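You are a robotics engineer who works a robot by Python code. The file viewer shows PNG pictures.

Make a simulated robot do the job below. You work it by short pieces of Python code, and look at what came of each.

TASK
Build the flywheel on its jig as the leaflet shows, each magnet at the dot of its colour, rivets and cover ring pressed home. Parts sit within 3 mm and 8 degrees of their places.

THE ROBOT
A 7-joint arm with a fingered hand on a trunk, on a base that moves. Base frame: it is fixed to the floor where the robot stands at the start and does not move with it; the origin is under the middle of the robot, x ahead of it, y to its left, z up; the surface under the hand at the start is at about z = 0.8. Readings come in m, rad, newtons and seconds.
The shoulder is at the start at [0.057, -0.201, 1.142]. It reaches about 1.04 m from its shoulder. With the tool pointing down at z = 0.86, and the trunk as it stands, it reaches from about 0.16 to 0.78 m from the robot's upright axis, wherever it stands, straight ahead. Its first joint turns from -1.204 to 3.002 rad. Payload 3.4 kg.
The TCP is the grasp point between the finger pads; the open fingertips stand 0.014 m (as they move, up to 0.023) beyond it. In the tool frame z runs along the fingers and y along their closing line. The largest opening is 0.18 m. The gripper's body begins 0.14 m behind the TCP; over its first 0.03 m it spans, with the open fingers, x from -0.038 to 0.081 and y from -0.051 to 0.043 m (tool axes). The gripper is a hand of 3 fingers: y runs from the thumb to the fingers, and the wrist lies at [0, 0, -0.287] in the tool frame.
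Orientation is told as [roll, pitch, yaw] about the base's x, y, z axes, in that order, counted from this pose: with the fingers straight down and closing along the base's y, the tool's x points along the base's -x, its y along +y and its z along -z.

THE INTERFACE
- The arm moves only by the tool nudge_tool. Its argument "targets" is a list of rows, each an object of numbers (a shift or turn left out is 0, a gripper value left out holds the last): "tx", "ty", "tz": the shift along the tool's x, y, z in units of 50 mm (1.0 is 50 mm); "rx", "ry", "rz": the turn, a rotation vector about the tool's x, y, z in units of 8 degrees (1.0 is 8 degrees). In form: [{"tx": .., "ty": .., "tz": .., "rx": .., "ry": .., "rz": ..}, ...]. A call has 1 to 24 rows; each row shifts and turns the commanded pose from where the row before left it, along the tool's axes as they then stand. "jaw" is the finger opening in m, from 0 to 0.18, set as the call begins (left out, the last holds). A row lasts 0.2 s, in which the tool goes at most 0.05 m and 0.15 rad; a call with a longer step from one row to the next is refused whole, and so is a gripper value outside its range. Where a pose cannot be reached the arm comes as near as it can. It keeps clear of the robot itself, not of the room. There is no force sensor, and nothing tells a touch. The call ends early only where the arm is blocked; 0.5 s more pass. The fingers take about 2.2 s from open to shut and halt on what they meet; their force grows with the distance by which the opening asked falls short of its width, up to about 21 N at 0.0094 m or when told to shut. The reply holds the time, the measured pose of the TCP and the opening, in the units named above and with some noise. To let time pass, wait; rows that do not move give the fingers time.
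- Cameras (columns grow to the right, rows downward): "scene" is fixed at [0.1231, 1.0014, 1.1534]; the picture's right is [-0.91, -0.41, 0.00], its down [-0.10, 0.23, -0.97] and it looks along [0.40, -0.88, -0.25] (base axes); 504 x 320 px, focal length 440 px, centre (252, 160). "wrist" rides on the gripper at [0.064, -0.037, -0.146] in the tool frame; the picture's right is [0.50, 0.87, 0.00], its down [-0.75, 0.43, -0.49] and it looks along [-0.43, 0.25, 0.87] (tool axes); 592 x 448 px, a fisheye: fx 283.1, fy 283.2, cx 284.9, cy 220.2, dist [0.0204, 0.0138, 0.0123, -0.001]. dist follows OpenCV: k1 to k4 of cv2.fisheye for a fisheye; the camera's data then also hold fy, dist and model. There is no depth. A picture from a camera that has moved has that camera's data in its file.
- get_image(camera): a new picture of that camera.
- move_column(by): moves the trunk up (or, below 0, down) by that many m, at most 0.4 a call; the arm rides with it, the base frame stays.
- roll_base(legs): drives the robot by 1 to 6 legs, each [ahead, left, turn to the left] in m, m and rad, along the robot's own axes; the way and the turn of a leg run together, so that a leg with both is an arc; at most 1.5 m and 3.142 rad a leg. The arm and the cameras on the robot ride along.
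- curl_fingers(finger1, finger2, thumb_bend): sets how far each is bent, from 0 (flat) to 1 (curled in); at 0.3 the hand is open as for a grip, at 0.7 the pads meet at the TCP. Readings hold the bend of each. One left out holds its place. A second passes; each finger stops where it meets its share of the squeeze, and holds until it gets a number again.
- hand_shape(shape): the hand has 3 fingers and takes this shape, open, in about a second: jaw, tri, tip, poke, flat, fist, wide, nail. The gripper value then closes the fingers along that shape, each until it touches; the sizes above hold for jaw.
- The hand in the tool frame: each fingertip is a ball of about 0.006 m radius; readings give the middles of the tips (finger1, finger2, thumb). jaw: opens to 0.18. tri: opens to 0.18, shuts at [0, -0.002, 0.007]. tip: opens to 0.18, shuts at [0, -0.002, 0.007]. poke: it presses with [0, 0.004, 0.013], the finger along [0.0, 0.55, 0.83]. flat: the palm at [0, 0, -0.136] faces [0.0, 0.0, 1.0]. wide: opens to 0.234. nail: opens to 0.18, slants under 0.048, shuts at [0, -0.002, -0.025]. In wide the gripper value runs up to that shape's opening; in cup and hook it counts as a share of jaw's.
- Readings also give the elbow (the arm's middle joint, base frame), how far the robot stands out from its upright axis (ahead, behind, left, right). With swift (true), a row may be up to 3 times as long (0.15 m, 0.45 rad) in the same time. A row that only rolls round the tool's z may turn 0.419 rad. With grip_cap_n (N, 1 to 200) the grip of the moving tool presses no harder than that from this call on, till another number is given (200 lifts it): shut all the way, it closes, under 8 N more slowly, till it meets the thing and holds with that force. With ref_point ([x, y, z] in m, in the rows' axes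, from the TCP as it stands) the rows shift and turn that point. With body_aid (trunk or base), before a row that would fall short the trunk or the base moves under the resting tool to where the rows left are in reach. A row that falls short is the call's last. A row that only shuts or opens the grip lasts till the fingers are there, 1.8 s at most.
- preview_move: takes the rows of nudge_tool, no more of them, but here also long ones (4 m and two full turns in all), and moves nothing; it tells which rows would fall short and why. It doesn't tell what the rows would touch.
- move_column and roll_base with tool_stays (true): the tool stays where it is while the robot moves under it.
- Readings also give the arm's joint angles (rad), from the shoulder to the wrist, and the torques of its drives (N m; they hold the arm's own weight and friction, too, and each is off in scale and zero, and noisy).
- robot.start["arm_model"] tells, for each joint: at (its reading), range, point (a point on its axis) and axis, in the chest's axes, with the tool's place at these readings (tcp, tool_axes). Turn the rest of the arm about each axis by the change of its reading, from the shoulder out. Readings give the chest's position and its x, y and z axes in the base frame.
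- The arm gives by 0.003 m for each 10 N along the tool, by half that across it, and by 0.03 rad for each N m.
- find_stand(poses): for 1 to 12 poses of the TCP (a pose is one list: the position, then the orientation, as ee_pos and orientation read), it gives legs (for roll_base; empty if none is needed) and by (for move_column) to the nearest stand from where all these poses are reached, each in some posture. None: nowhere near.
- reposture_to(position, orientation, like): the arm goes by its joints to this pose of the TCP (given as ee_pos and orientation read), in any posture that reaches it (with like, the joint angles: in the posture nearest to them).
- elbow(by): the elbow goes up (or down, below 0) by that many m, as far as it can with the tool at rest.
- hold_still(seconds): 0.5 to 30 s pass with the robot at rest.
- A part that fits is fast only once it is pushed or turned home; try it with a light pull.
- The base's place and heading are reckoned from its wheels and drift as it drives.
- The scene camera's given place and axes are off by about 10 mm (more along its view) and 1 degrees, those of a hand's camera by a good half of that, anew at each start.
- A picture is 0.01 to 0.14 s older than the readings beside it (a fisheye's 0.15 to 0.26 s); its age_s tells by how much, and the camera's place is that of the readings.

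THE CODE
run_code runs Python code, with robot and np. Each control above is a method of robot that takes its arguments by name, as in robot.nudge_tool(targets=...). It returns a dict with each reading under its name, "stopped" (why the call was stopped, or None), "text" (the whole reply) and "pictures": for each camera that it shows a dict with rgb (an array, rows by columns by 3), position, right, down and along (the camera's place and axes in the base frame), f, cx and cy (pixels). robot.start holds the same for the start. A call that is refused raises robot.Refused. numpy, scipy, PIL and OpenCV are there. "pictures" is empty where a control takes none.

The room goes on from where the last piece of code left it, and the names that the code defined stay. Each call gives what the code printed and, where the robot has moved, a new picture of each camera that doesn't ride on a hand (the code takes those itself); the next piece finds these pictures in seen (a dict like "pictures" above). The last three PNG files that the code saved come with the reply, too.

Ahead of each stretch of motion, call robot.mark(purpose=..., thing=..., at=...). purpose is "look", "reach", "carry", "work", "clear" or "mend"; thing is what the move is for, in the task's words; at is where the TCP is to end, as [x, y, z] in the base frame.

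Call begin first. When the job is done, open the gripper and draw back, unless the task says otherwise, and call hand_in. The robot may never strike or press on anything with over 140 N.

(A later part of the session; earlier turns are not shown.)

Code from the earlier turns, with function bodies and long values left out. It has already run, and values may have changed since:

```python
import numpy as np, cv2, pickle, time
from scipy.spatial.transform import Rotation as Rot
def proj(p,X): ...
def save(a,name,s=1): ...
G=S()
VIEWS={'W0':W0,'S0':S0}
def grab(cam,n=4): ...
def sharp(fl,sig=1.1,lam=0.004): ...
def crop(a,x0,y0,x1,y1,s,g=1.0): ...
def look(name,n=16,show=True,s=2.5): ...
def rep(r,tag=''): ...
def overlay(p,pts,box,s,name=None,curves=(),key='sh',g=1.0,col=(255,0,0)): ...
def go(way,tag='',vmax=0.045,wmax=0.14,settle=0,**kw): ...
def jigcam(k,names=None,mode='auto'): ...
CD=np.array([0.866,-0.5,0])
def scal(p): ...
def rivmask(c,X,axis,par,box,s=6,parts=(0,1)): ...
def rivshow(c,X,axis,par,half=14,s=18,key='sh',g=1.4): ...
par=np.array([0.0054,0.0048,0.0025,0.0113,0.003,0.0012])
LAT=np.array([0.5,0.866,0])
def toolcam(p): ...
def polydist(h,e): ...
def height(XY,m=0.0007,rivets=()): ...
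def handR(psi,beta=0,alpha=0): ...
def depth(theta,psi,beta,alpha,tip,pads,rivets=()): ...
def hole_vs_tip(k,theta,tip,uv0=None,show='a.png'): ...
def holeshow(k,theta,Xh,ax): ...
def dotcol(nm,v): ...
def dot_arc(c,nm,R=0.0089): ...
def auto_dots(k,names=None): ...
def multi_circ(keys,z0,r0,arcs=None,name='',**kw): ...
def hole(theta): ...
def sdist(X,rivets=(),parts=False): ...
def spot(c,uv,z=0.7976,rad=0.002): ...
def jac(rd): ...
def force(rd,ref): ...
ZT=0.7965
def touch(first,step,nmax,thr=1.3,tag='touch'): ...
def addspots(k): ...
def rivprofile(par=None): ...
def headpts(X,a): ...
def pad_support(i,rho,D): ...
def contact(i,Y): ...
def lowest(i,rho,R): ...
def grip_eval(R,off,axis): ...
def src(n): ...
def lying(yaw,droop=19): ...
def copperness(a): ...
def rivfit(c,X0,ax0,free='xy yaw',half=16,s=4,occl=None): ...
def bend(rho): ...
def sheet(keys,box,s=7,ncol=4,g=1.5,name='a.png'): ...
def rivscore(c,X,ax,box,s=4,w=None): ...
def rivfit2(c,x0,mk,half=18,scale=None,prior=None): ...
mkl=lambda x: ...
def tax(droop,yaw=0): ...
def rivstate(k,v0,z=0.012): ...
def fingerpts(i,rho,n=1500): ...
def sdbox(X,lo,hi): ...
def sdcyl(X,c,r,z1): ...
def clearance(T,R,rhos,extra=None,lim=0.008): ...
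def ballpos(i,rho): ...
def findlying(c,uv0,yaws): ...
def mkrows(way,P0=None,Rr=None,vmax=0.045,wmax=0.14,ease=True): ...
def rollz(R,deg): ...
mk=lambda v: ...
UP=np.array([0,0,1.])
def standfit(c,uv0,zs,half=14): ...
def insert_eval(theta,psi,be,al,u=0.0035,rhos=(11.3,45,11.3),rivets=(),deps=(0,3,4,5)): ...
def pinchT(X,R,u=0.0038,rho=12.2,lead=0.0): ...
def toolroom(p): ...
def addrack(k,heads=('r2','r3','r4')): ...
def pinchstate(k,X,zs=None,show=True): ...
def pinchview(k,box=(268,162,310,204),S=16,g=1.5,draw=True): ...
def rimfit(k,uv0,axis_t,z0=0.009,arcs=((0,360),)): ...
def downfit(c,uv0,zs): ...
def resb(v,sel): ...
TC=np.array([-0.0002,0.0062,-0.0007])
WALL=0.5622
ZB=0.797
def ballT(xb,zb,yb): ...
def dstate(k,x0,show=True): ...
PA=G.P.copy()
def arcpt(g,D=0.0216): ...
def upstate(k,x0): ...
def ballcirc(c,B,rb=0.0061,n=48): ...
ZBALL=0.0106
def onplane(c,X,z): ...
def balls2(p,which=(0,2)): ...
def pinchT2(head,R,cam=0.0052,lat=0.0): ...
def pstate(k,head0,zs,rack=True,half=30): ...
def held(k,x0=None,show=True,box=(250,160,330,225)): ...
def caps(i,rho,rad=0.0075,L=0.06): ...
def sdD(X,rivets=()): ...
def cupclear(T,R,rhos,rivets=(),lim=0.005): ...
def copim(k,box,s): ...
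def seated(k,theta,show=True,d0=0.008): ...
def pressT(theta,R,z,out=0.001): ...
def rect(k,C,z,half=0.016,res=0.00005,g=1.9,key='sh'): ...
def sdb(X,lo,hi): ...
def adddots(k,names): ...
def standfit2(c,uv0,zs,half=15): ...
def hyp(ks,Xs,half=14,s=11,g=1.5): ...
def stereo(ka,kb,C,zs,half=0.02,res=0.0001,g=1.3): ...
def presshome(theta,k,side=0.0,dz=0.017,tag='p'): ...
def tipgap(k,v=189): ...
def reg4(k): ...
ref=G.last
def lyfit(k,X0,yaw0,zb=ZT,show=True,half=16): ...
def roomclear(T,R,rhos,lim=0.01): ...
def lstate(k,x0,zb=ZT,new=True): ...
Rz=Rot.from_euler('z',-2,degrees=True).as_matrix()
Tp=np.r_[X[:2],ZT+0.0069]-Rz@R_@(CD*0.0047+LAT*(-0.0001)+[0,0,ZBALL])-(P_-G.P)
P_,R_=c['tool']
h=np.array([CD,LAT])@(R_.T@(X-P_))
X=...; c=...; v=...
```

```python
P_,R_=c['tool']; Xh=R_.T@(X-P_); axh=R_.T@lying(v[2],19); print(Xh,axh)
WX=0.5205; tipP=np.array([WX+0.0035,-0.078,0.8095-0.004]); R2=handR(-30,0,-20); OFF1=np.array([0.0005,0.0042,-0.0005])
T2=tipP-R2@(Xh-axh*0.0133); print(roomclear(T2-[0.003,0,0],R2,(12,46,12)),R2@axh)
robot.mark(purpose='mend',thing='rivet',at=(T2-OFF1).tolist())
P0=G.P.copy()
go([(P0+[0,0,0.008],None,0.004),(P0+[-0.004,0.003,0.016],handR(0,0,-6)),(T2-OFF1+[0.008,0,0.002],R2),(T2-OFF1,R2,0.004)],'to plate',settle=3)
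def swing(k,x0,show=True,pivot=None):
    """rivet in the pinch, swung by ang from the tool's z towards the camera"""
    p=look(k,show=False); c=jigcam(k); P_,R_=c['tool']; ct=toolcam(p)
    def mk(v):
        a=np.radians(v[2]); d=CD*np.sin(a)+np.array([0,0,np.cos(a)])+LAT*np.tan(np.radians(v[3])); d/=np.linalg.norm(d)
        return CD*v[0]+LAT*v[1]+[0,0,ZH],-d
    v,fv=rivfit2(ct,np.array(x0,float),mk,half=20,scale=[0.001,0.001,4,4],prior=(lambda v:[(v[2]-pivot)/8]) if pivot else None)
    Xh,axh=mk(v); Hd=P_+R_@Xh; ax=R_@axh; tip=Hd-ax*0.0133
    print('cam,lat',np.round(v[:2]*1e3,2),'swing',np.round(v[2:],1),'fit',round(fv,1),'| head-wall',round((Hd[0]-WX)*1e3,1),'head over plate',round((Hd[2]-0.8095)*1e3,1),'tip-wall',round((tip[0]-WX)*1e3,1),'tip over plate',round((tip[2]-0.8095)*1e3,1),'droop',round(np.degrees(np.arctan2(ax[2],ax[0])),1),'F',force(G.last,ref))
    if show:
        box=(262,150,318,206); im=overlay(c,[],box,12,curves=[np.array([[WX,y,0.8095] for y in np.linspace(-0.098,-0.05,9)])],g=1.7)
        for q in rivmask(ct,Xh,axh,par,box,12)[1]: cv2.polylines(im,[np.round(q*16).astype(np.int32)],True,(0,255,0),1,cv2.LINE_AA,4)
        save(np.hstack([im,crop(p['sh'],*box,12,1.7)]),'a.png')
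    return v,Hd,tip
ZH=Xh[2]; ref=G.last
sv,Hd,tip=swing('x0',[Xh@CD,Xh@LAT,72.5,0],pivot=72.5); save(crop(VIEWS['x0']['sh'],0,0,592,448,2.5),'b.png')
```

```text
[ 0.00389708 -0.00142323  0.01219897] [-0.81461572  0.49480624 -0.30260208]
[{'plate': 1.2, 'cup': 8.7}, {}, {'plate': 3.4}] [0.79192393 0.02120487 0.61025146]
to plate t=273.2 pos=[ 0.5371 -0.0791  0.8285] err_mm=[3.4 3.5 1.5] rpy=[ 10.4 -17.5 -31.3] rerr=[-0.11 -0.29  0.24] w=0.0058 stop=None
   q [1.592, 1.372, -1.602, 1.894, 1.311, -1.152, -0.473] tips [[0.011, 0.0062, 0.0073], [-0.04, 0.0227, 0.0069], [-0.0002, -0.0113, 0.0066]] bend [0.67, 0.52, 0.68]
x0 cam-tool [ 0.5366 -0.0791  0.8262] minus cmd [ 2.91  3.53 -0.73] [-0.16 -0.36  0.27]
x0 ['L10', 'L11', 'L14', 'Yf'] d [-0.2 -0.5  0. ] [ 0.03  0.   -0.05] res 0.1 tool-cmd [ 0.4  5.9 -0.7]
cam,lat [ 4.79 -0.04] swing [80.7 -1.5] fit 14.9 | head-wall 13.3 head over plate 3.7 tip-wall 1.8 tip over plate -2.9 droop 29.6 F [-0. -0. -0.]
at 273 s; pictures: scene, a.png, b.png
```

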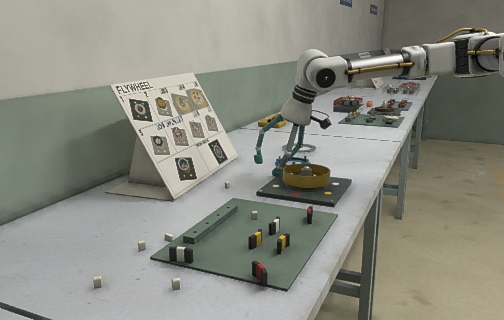

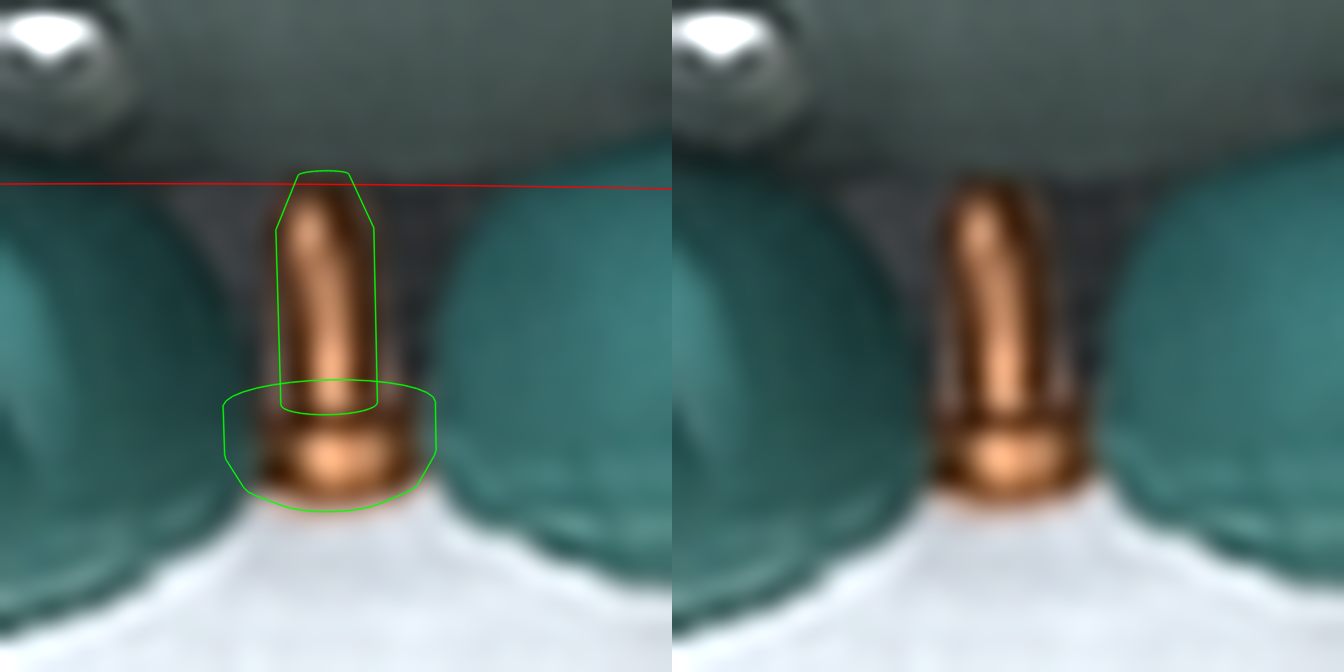

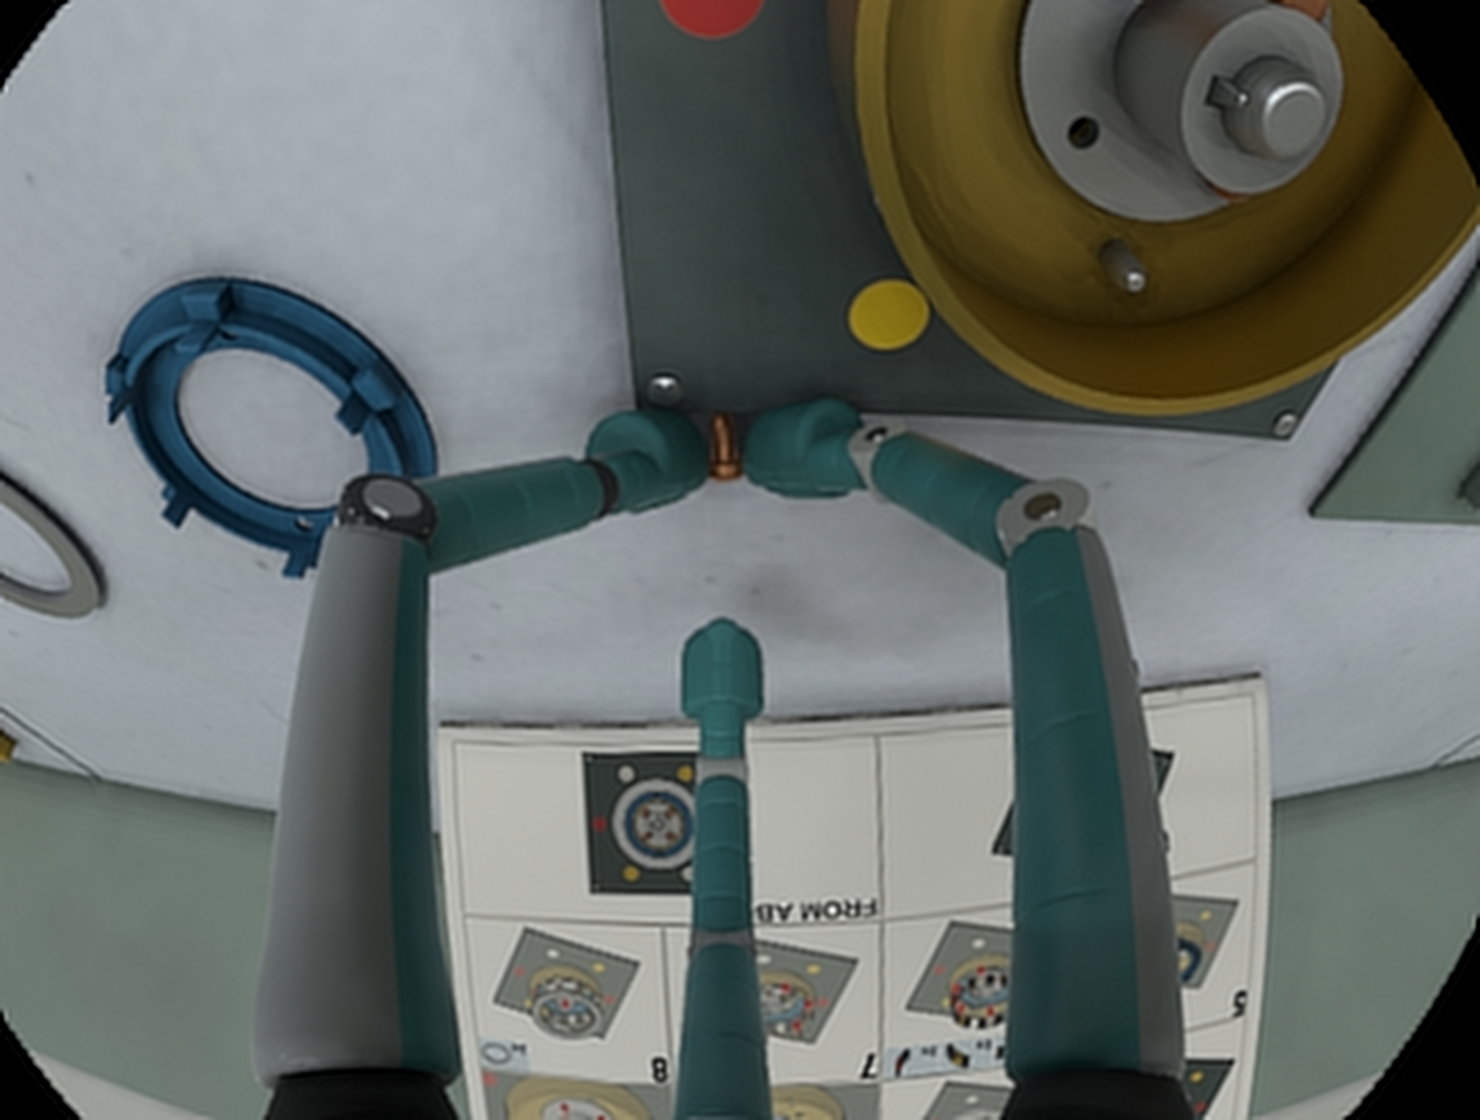

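```python
c=G.cams['x0']; P_,R_=c['tool']; offx=P_-G.P
XB=CD*0.0045+LAT*0.0002+[0,0,ZBALL]   # middle of the two tips
def arcpose(dl,al,zt=-0.0042,pre=0.0004):
    """tool pose with the tip on the plate's side and the rivet drooping by dl"""
    d=np.radians(dl); o=max(0.0013*np.sin(d),0.0025*np.sin(d)-0.0028*np.cos(d)); ax=np.array([np.cos(d),0,np.sin(d)]); nn=np.array([-np.sin(d),0,np.cos(d)])
    B=np.array([WX+o-pre,-0.078,0.8095+zt])+ax*0.0134+nn*0.0015; R=handR(-30,0,al)
    return B-R@XB-offx,R
print(np.round((arcpose(38,-20)[0]-G.P)*1e3,1))
go([arcpose(38,-20)+(0.0015,),arcpose(44,-20,-0.0040),arcpose(50,-19,-0.0038),arcpose(56,-18,-0.0036)],'swing',settle=3)
sv,Hd,tip=swing('x1',[0.0045,0,52,0]); sheet(['x0','x1'],(255,150,325,210),10,2,1.7,'b.png')
```

```text
[-2.9 -1.5 -0. ]
swing t=275.1 pos=[ 0.532  -0.0815  0.8316] err_mm=[3.9 2.6 1.6] rpy=[  9.  -15.9 -30.9] rerr=[-0.37 -0.18  0.32] w=0.0052 stop=None
   q [1.604, 1.363, -1.593, 1.88, 1.342, -1.203, -0.494] tips [[0.011, 0.0062, 0.0073], [-0.04, 0.0227, 0.0069], [-0.0002, -0.0113, 0.0066]] bend [0.67, 0.52, 0.68]
x1 cam-tool [ 0.5312 -0.0815  0.8302] minus cmd [3.1  2.63 0.19] [-0.37 -0.12  0.25]
x1 ['L10', 'L11', 'L14', 'Yf', 'Rr'] d [-0.5 -0.4 -0.6] [ 0.02 -0.02  0.04] res 0.17 tool-cmd [ 0.2  5.1 -0.4]
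cam,lat [3.34 0.19] swing [38.5 -2.3] fit 5.7 | head-wall 8.4 head over plate 7.5 tip-wall 3.8 tip over plate -5.0 droop 69.6 F [-0.1  0.3  0.2]
at 275 s; pictures: scene, a.png, b.png
```

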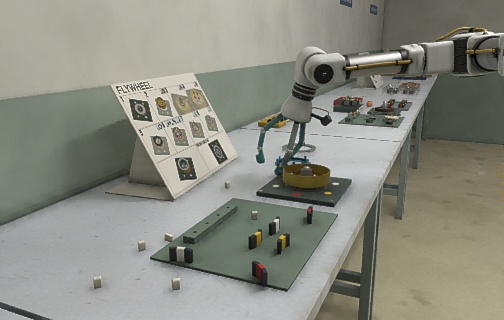

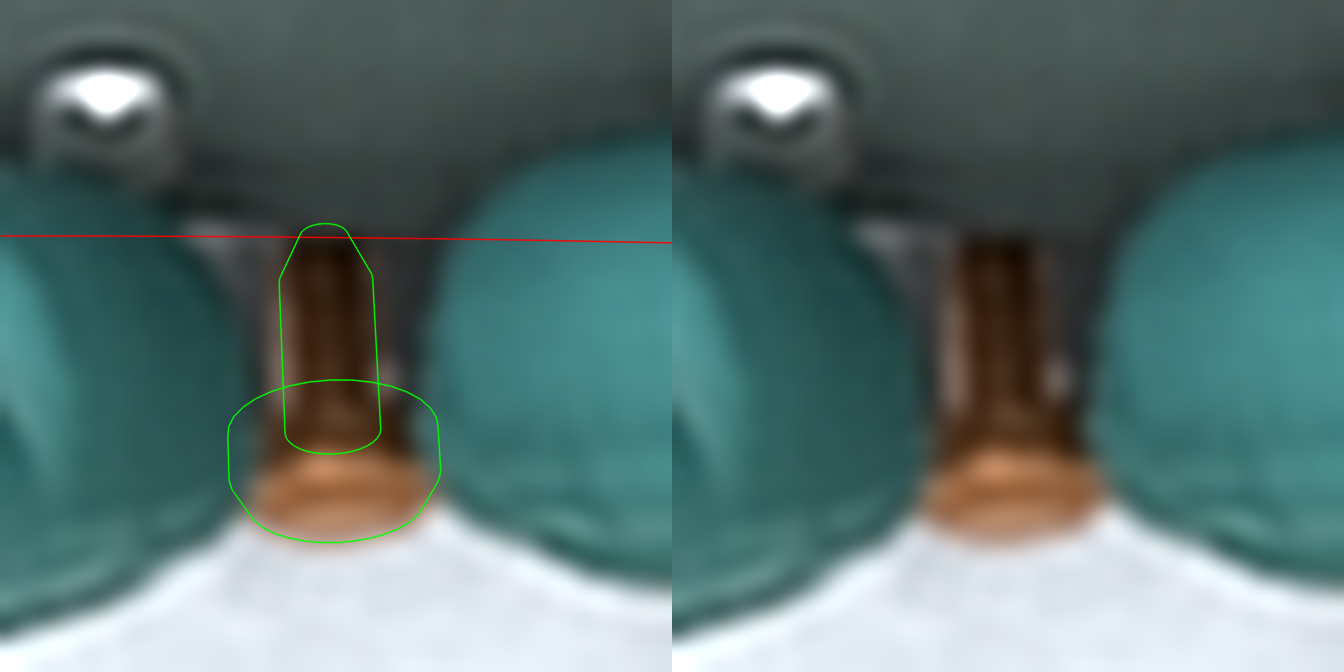

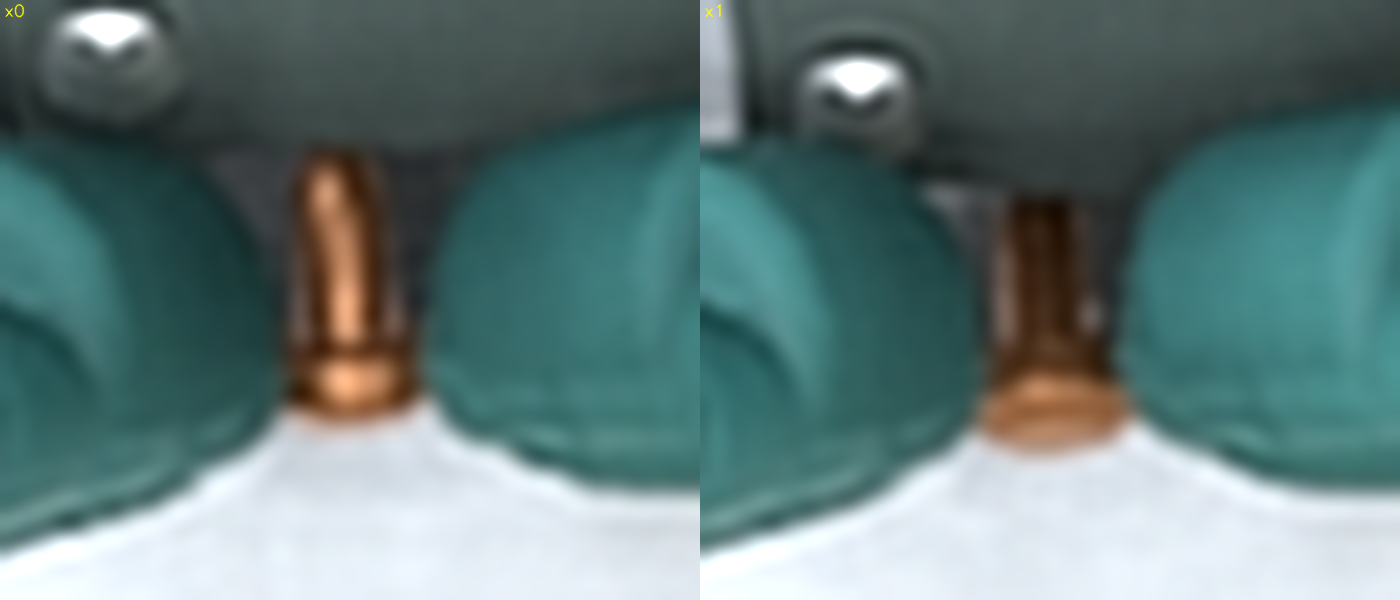

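```python
go([arcpose(62,-16,-0.0036),arcpose(68,-14,-0.0036),arcpose(74,-12,-0.0036)],'swing',settle=3)
sv,Hd,tip=swing('x2',[0.003,0,28,0],pivot=28); sheet(['x1','x2'],(255,150,325,210),10,2,1.7,'b.png')
```

```text
swing t=276.4 pos=[ 0.5286 -0.0792  0.833 ] err_mm=[2.8 4.9 1.8] rpy=[  6.  -10.4 -30.2] rerr=[-0.07 -0.02  0.35] w=0.0039 stop=None
   q [1.627, 1.299, -1.58, 1.791, 1.429, -1.323, -0.539] tips [[0.009, 0.0049, 0.0073], [-0.04, 0.0227, 0.0069], [-0.0002, -0.0113, 0.0066]] bend [0.68, 0.52, 0.68]
x2 cam-tool [ 0.5286 -0.0803  0.8312] minus cmd [2.76 3.82 0.01] [-0.02 -0.1   0.21]
x2 ['L10', 'Yf', 'Rr'] d [-0.4 -1.1 -0.3] [-0.    0.07  0.06] res 0.18 tool-cmd [ 0.   5.6 -0.3]
cam,lat [-14.58   1.  ] swing [25.6  0.3] fit 20.0 | head-wall 22.1 head over plate 12.6 tip-wall 19.0 tip over plate -0.4 droop 76.5 F [ 0.3 -0.1 -1.4]
at 277 s; pictures: scene, a.png, b.png
```

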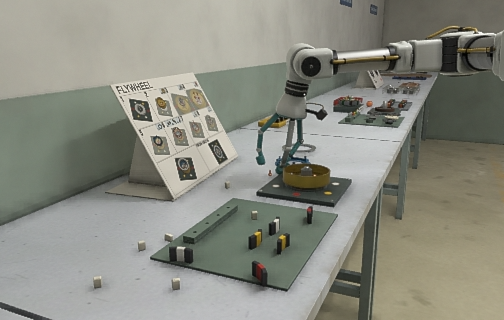

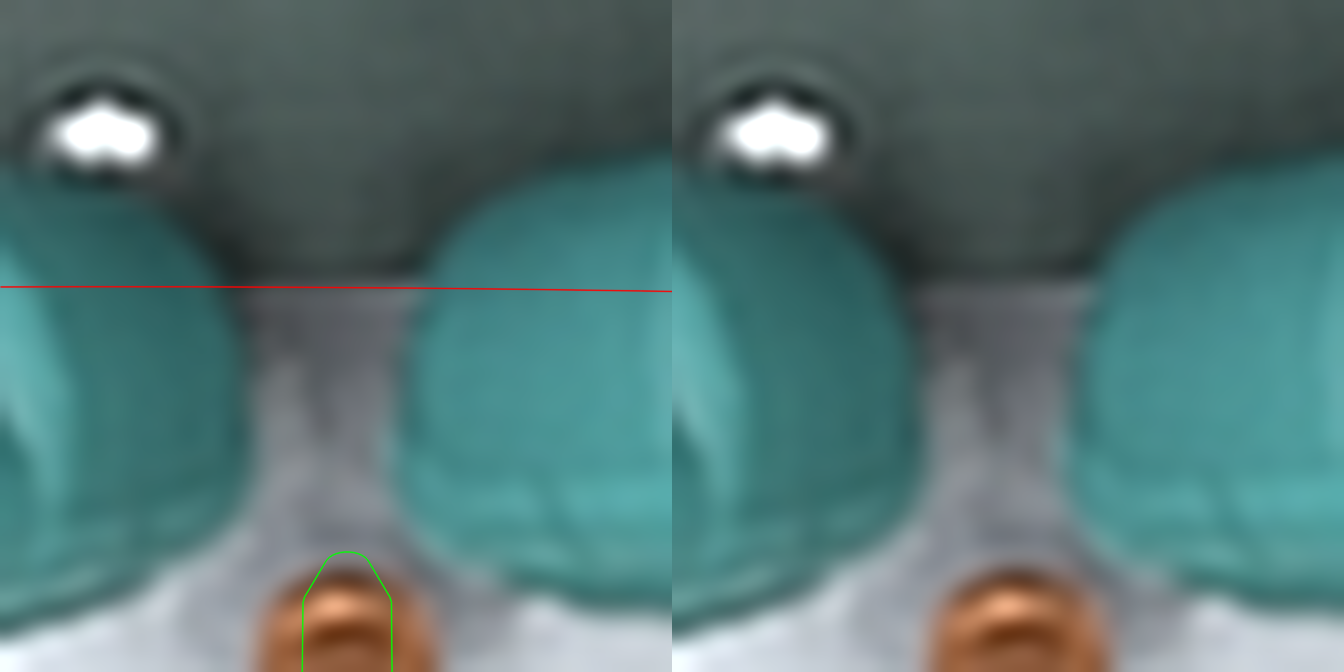

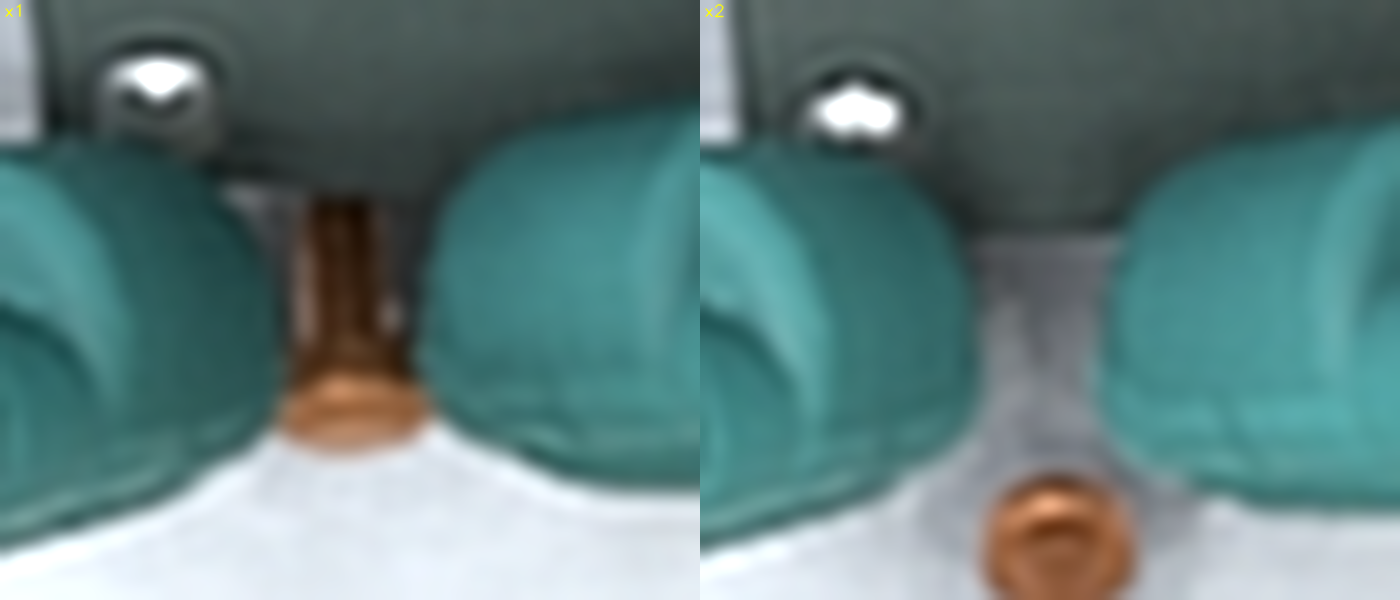

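```python
p=look('x3',show=False); c=jigcam('x3'); save(crop(p['sh'],240,160,340,260,10,1.5),'a.png')
q=grab('scene',12); save(crop(sharp(q['fl'],1.1,0.01),240,130,330,200,12,1.2),'b.png')
```

```text
x3 cam-tool [ 0.5286 -0.0803  0.8312] minus cmd [2.76 3.82 0.01] [-0.02 -0.1   0.21]
x3 ['L10', 'Yf', 'Rr'] d [-0.4 -1.1 -0.3] [-0.    0.07  0.06] res 0.17 tool-cmd [ 0.   5.6 -0.3]
at 277 s; pictures: a.png, b.png
```

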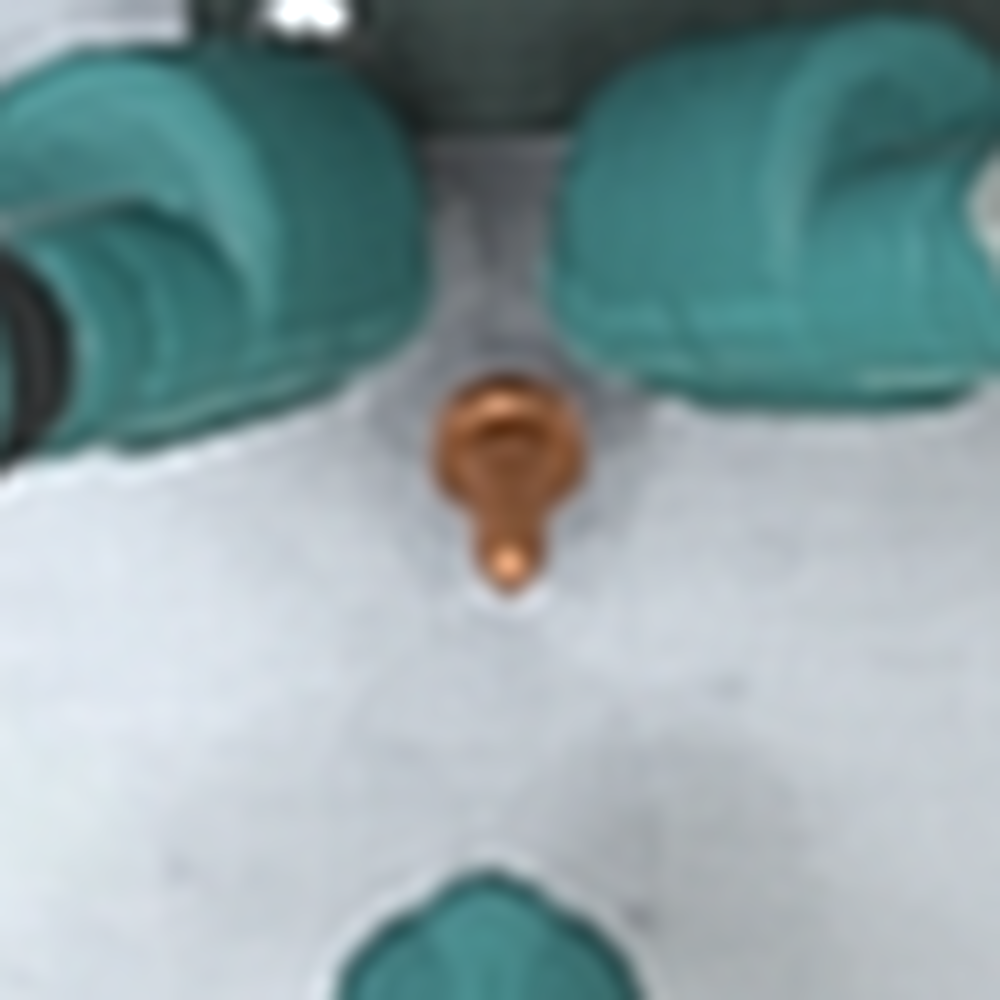

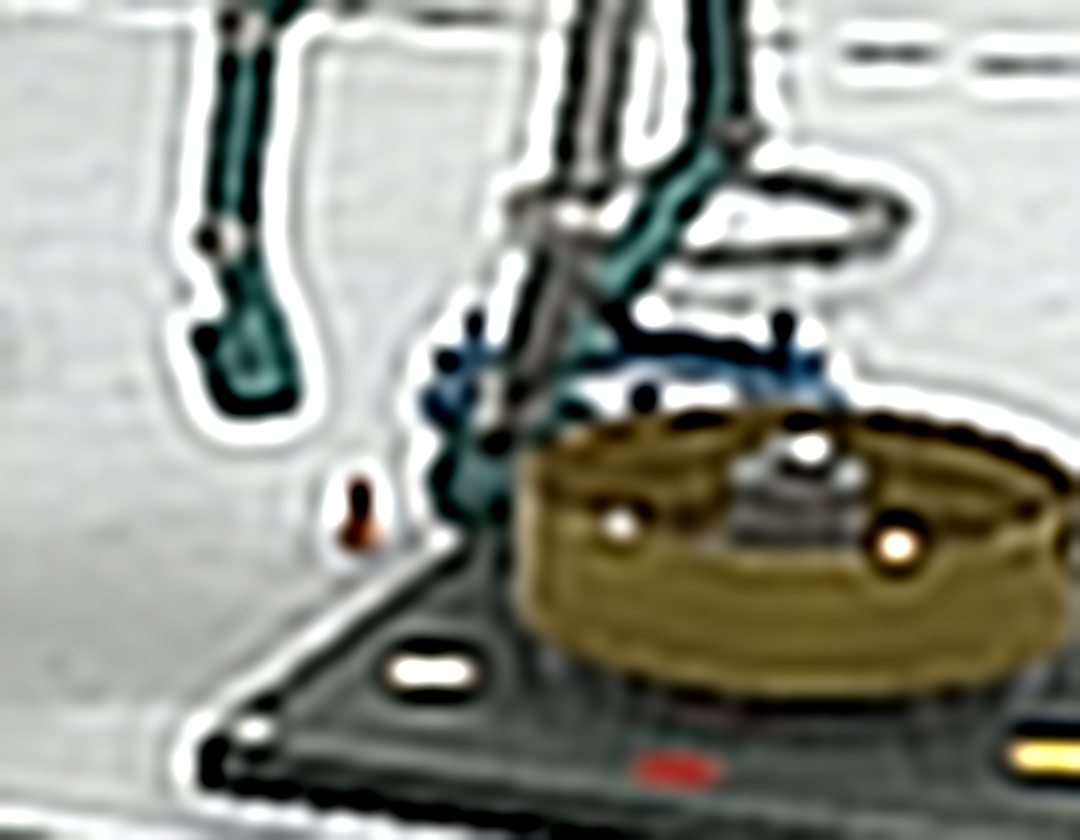

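```python
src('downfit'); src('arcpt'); print(TC,WALL,ZB,PA)
for k in['d%d'%i for i in range(3,24)]+['s0']:
    if k in VIEWS:
        p=VIEWS[k]; t=G.cams[k]['tool'][0] if k in G.cams and 'tool' in G.cams[k] else None; R=p['cmd'][1]; cd=R@CD
        print(k,p['read']['clock'],'cmd',np.round(p['cmd'][0],4),'psi',round(np.degrees(np.arctan2(cd[1],cd[0]))+150,1),'al',round(np.degrees(np.arcsin(cd[2])),1),'room',None if t is None else np.round(t,4),'w',p['read']['gripper_width'],p['read']['fingertips'][1])
sheet(['d%d'%i for i in range(5,24) if 'd%d'%i in VIEWS],(255,165,325,245),4,5,1.5,'a.png')
```

```text
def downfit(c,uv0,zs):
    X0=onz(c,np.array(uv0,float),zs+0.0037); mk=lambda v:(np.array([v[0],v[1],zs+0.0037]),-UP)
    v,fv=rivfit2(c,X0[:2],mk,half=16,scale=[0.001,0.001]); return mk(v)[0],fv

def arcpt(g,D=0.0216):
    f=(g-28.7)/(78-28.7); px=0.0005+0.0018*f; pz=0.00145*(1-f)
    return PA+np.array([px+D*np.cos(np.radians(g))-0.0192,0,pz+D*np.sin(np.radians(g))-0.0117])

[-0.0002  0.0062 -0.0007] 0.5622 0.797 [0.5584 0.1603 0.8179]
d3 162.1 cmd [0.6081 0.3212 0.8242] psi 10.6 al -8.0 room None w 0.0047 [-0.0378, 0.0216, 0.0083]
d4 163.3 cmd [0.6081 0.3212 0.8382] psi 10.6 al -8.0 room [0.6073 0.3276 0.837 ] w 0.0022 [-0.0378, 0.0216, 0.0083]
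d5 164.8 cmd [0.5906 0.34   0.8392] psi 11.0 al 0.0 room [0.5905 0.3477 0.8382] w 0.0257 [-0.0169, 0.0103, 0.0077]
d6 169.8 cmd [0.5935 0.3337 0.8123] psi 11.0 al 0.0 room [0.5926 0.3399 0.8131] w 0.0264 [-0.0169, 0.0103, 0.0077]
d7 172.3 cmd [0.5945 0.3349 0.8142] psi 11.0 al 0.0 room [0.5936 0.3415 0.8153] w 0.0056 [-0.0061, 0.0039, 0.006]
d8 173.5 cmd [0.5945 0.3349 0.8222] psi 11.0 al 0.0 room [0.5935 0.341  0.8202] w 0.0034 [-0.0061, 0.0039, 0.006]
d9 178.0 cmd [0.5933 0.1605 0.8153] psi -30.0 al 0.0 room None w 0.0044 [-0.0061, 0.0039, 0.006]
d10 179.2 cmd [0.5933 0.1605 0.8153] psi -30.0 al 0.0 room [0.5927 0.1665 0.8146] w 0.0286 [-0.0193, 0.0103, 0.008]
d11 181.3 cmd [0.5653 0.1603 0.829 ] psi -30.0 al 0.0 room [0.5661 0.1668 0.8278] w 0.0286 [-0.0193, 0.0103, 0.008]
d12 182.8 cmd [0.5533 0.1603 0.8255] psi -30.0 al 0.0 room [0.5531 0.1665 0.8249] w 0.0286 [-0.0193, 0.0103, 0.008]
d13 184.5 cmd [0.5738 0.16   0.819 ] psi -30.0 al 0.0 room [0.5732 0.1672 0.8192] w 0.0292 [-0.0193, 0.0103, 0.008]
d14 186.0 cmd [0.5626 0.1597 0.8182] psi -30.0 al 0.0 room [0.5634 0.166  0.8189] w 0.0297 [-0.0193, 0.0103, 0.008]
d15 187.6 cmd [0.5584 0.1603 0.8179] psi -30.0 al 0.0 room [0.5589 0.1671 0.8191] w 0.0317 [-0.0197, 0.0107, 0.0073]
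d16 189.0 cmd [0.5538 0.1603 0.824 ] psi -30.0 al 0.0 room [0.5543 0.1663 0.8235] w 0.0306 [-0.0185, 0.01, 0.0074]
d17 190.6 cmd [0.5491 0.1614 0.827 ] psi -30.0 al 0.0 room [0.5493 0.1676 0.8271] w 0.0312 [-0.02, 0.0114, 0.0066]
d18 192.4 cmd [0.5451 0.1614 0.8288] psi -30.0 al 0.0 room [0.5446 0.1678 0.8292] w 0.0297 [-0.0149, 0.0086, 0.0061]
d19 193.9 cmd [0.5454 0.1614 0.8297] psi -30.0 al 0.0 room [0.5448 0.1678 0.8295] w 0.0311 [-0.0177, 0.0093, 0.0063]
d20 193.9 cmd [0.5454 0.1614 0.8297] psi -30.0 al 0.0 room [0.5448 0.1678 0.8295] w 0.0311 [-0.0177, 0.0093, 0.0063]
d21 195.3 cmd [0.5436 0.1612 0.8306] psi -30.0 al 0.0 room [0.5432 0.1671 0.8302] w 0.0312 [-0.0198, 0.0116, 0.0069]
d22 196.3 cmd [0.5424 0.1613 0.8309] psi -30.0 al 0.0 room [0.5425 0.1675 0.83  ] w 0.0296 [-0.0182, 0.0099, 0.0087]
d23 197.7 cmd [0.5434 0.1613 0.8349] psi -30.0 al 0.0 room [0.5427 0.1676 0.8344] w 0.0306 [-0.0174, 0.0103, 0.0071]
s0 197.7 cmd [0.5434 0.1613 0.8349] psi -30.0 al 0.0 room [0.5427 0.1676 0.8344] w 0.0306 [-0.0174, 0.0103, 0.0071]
at 277 s; pictures: a.png
```

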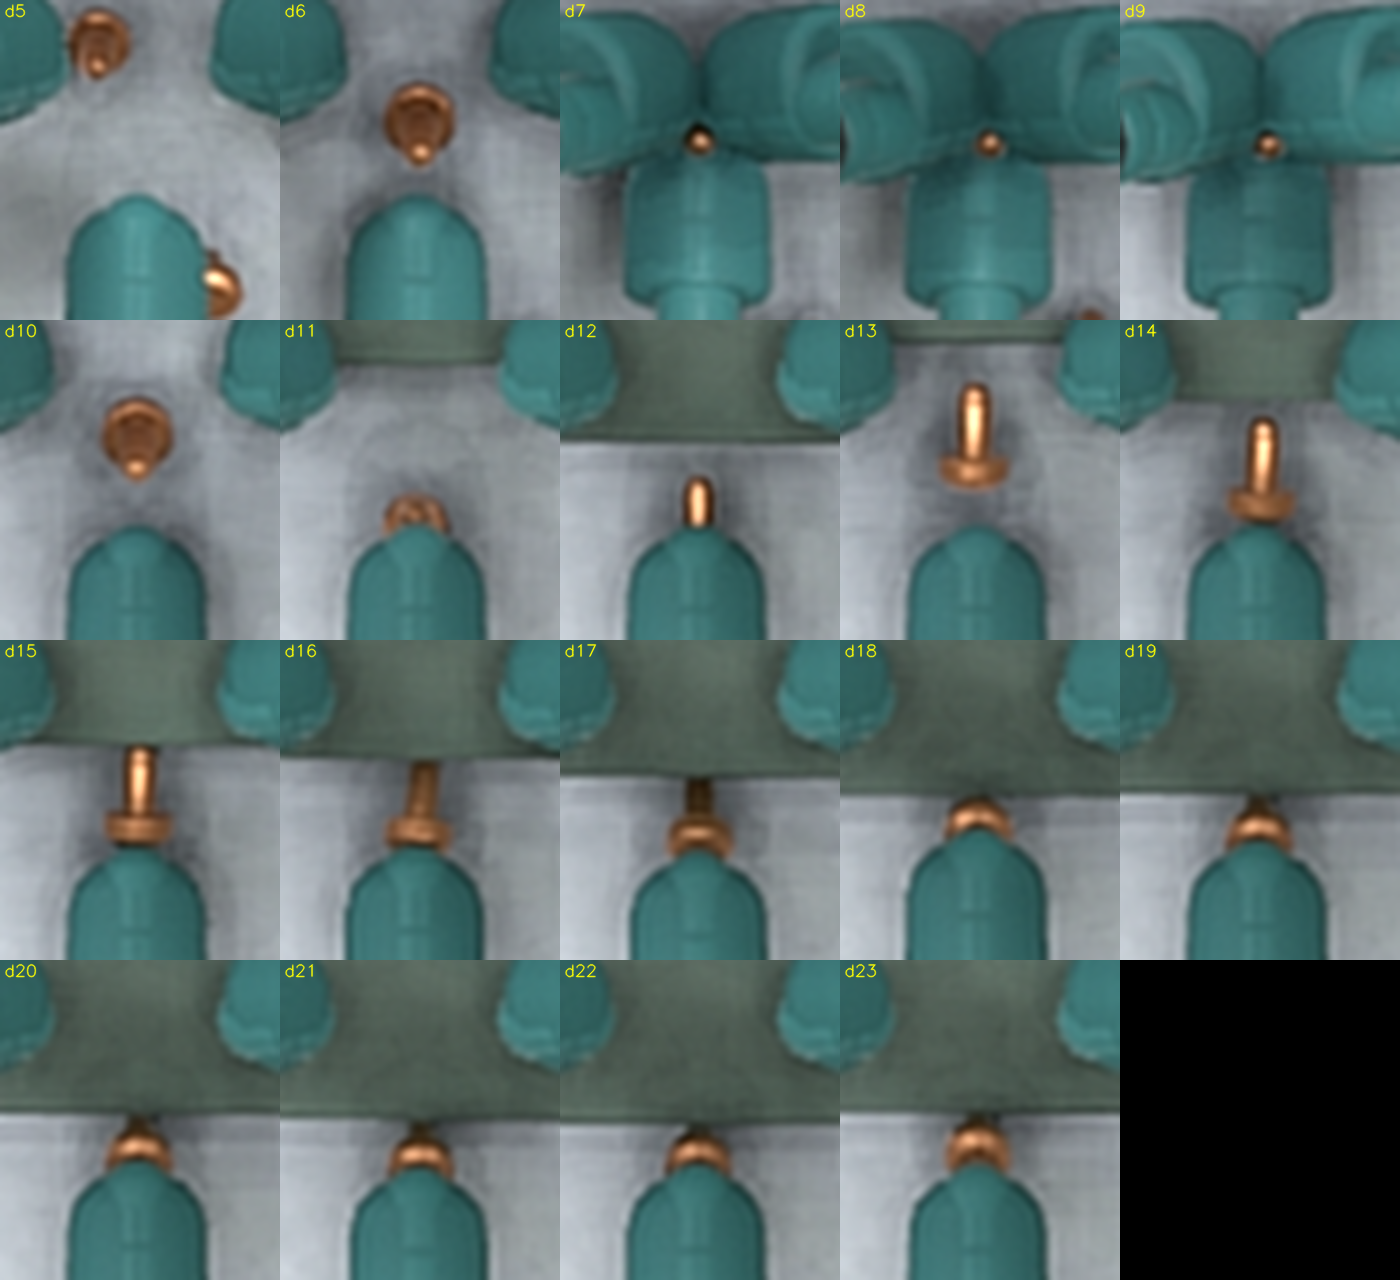

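```python
c=G.cams['x3']; Xd,fv=downfit(c,(240+51,160+44.5),ZT); print(Xd,fv)
R30=handR(-30); offx=np.array([0.0004,0.0048,-0.0005])
Td=np.r_[Xd[:2],ZT+0.0108]-R30@(CD*(-0.0015)+[0,0,ZBALL])-offx
robot.mark(purpose='mend',thing='rivet',at=Td.tolist())
go([(G.P+[0.006,0,0.005],handR(-30,0,-8)),(Td+[0,0,0.014],R30,0.012),(Td,R30,0.005)],'around',settle=3,jaw=0.030,grip_cap_n=8)
def downstate(k,X0,zs,rack=False):
    p=look(k,show=False)
    if rack: addrack(k,())
    c=jigcam(k); P_,R_=c['tool']; X,fv=downfit(c,proj(c,X0),zs)
    print('head',np.round(X,4),'fit',round(fv,1),'axis in tool: cam,lat',np.round(np.array([CD,LAT])@(R_.T@(X+[0,0,0.007]-P_))*1e3,2),'tool',np.round(P_,4))
    save(np.hstack([rivshow(c,X,-UP,par,half=40,s=8,g=1.4)]),'a.png'); return X,c
Xd,c=downstate('x4',Xd,ZT)
```

```text
[ 0.5535204  -0.07723875  0.8002    ] 5.262012124156563
around t=278.5 pos=[ 0.5557 -0.0795  0.8196] err_mm=[4.1 2.5 1.2] rpy=[  0.1  -0.3 -29.6] rerr=[-0.07 -0.36  0.38] w=0.0296 stop=None
   q [1.677, 1.073, -1.63, 1.47, 1.559, -1.491, -0.656] tips [[0.0188, 0.0103, 0.0068], [-0.0179, 0.0112, 0.0082], [0.0002, -0.0214, 0.0074]] bend [0.63, 0.63, 0.63]
x4 cam-tool [ 0.5551 -0.0786  0.8187] minus cmd [3.45 3.47 0.34] [-0.19 -0.41  0.37]
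x4 ['Yf', 'Wf'] d [ 0.1 -1.  -0.6] [-0.   -0.   -0.05] res 0.06 tool-cmd [ 1.3  5.3 -0.3]
head [ 0.553  -0.0774  0.8002] fit 2.3 axis in tool: cam,lat [-0.09 -0.62] tool [ 0.5529 -0.0767  0.8181]
at 279 s; pictures: scene, a.png
```

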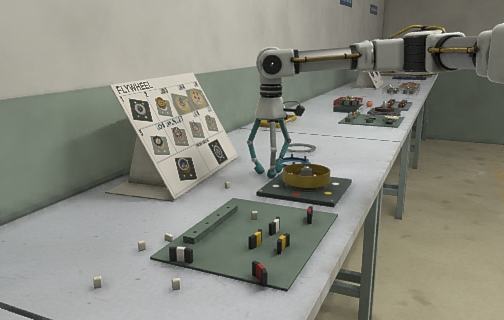

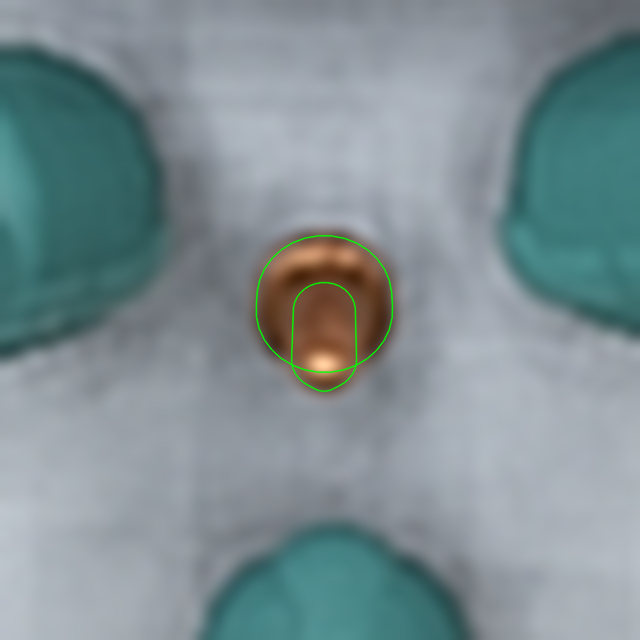

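```python
go([(G.P+[-0.0010,-0.0006,-0.0012],None)],'trim',grip_cap_n=5)
go([(G.P,None)],'close',jaw=0.0)
go([(G.P+[0,0,0.010],None,0.005)],'lift',settle=1)
p=look('x5',show=False); sheet(['x4','x5','d8'],(250,155,330,245),6,3,1.5,'a.png')
q=grab('scene',8); save(crop(sharp(q['fl'],1.1,0.01),240,130,330,200,10,1.2),'b.png')
```

```text
trim t=279.1 pos=[ 0.5551 -0.0792  0.8183] err_mm=[4.5 3.4 1.1] rpy=[  0.1  -0.3 -29.6] rerr=[-0.07 -0.36  0.38] w=0.0296 stop=None
   q [1.676, 1.075, -1.63, 1.47, 1.559, -1.489, -0.656] tips [[0.0188, 0.0103, 0.0068], [-0.0179, 0.0112, 0.0082], [0.0002, -0.0214, 0.0074]] bend [0.63, 0.63, 0.63]
close t=280.7 pos=[ 0.5557 -0.0792  0.8197] err_mm=[5.1 3.4 2.5] rpy=[  0.1  -0.3 -29.6] rerr=[-0.07 -0.36  0.38] w=0.0021 stop=None
   q [1.676, 1.075, -1.63, 1.473, 1.557, -1.487, -0.654] tips [[0.0067, 0.0043, 0.0071], [-0.0051, 0.0028, 0.0073], [-0.0002, -0.0083, 0.0067]] bend [0.7, 0.7, 0.69]
lift t=281.6 pos=[ 0.5547 -0.0787  0.8264] err_mm=[ 4.1  3.9 -0.8] rpy=[  0.1  -0.5 -29.6] rerr=[-0.13 -0.45  0.38] w=0.0019 stop=None
   q [1.686, 1.08, -1.621, 1.478, 1.56, -1.506, -0.653] tips [[0.0079, 0.0038, 0.0075], [-0.0051, 0.0028, 0.0073], [-0.0002, -0.0083, 0.0067]] bend [0.69, 0.7, 0.69]
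x5 cam-tool [ 0.5529 -0.0795  0.8265] minus cmd [ 2.29  3.17 -0.75] [-0.23 -0.42  0.28]
at 282 s; pictures: scene, a.png, b.png
```

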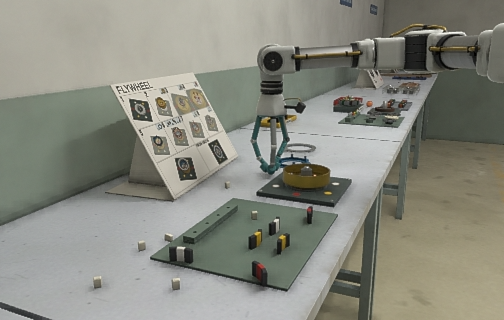

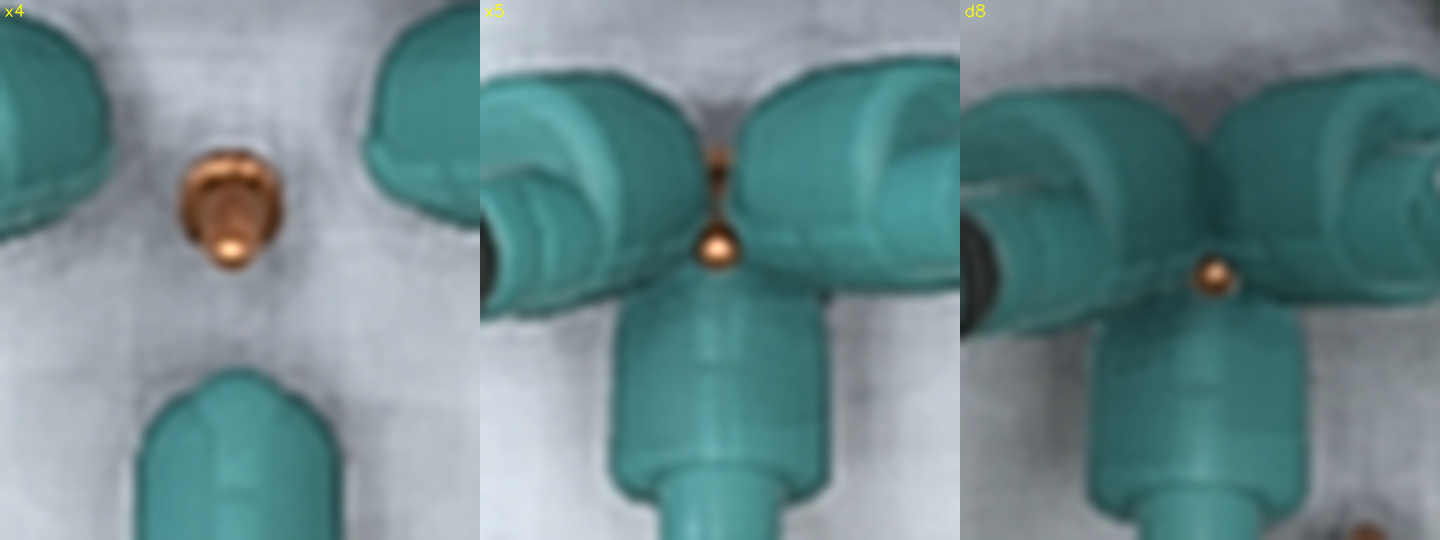

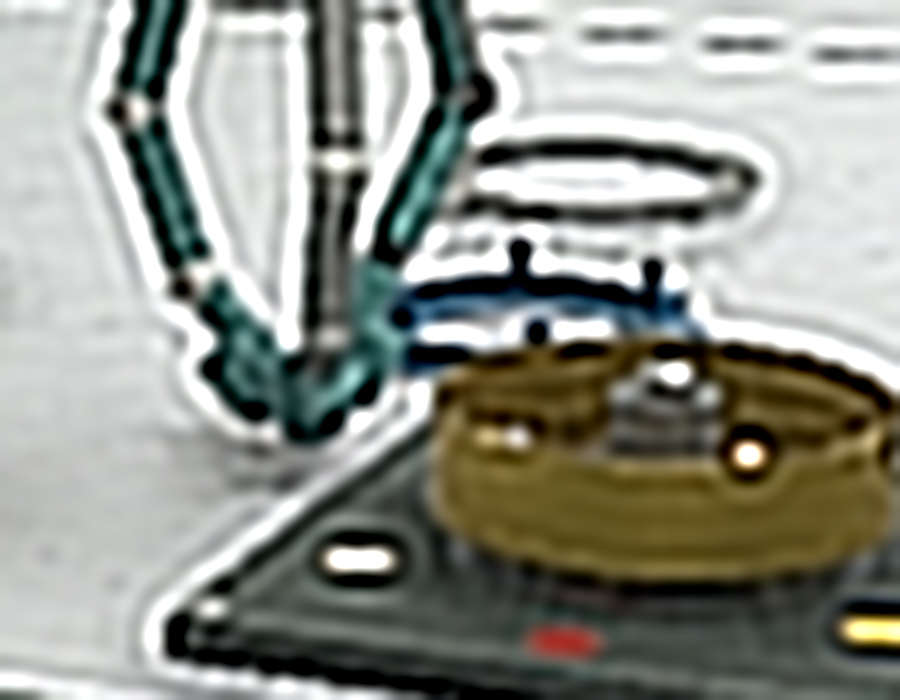

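```python
Ts=np.array([0.5915,0.1605,0.8192])
robot.mark(purpose='mend',thing='rivet',at=Ts.tolist())
go([(G.P+[0.002,0.015,0.016],None),(Ts+[-0.003,-0.02,0.024],None),(Ts+[0,0,0.008],None,0.02),(Ts,None,0.004)],'carry',settle=1)
go([(G.P,None)],'open',jaw=0.030,grip_cap_n=8,settle=1)
Xd,c=downstate('x6',np.array([0.5925,0.1667,ZB+0.0037]),ZB,rack=True)
```

```text
carry t=283.9 pos=[0.5954 0.1638 0.8187] err_mm=[ 3.9  3.3 -0.5] rpy=[ -0.1  -0.3 -29.7] rerr=[-0.19 -0.22  0.26] w=0.0024 stop=None
   q [1.696, 0.738, -1.653, 1.581, 1.559, -1.491, -0.206] tips [[0.0079, 0.0038, 0.0075], [-0.0051, 0.0028, 0.0073], [-0.0002, -0.0083, 0.0067]] bend [0.69, 0.7, 0.69]
open t=285.5 pos=[0.5953 0.1638 0.8189] err_mm=[ 3.8  3.3 -0.3] rpy=[ -0.1  -0.3 -29.7] rerr=[-0.19 -0.22  0.26] w=0.0294 stop=None
   q [1.696, 0.738, -1.653, 1.583, 1.559, -1.489, -0.206] tips [[0.0177, 0.011, 0.0073], [-0.0184, 0.0098, 0.0063], [0.0002, -0.0199, 0.0073]] bend [0.63, 0.64, 0.64]
x6 cam-tool [0.5937 0.1646 0.8176] minus cmd [ 2.19  4.06 -1.61] [-0.15 -0.3   0.22]
x6 [('rk0', np.float32(2.94), [0.1, 0.1]), ('rk1', np.float32(3.08), [0.6, -0.1]), ('rk2', np.float32(3.12), [0.6, -0.1]), ('rk3', np.float32(3.22), [1.0, -0.1])]
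x6 ['rk0', 'rk1', 'rk2', 'rk3', 'L6', 'L7', 'L10', 'Wf'] d [ 0.2 -0.6  0.2] [ 0.03 -0.03  0.04] res 0.17 tool-cmd [ 0.1  6.4 -1.4]
head [0.5909 0.1668 0.8007] fit 7.0 axis in tool: cam,lat [0.68 0.  ] tool [0.5916 0.1669 0.8178]
at 286 s; pictures: scene, a.png
```

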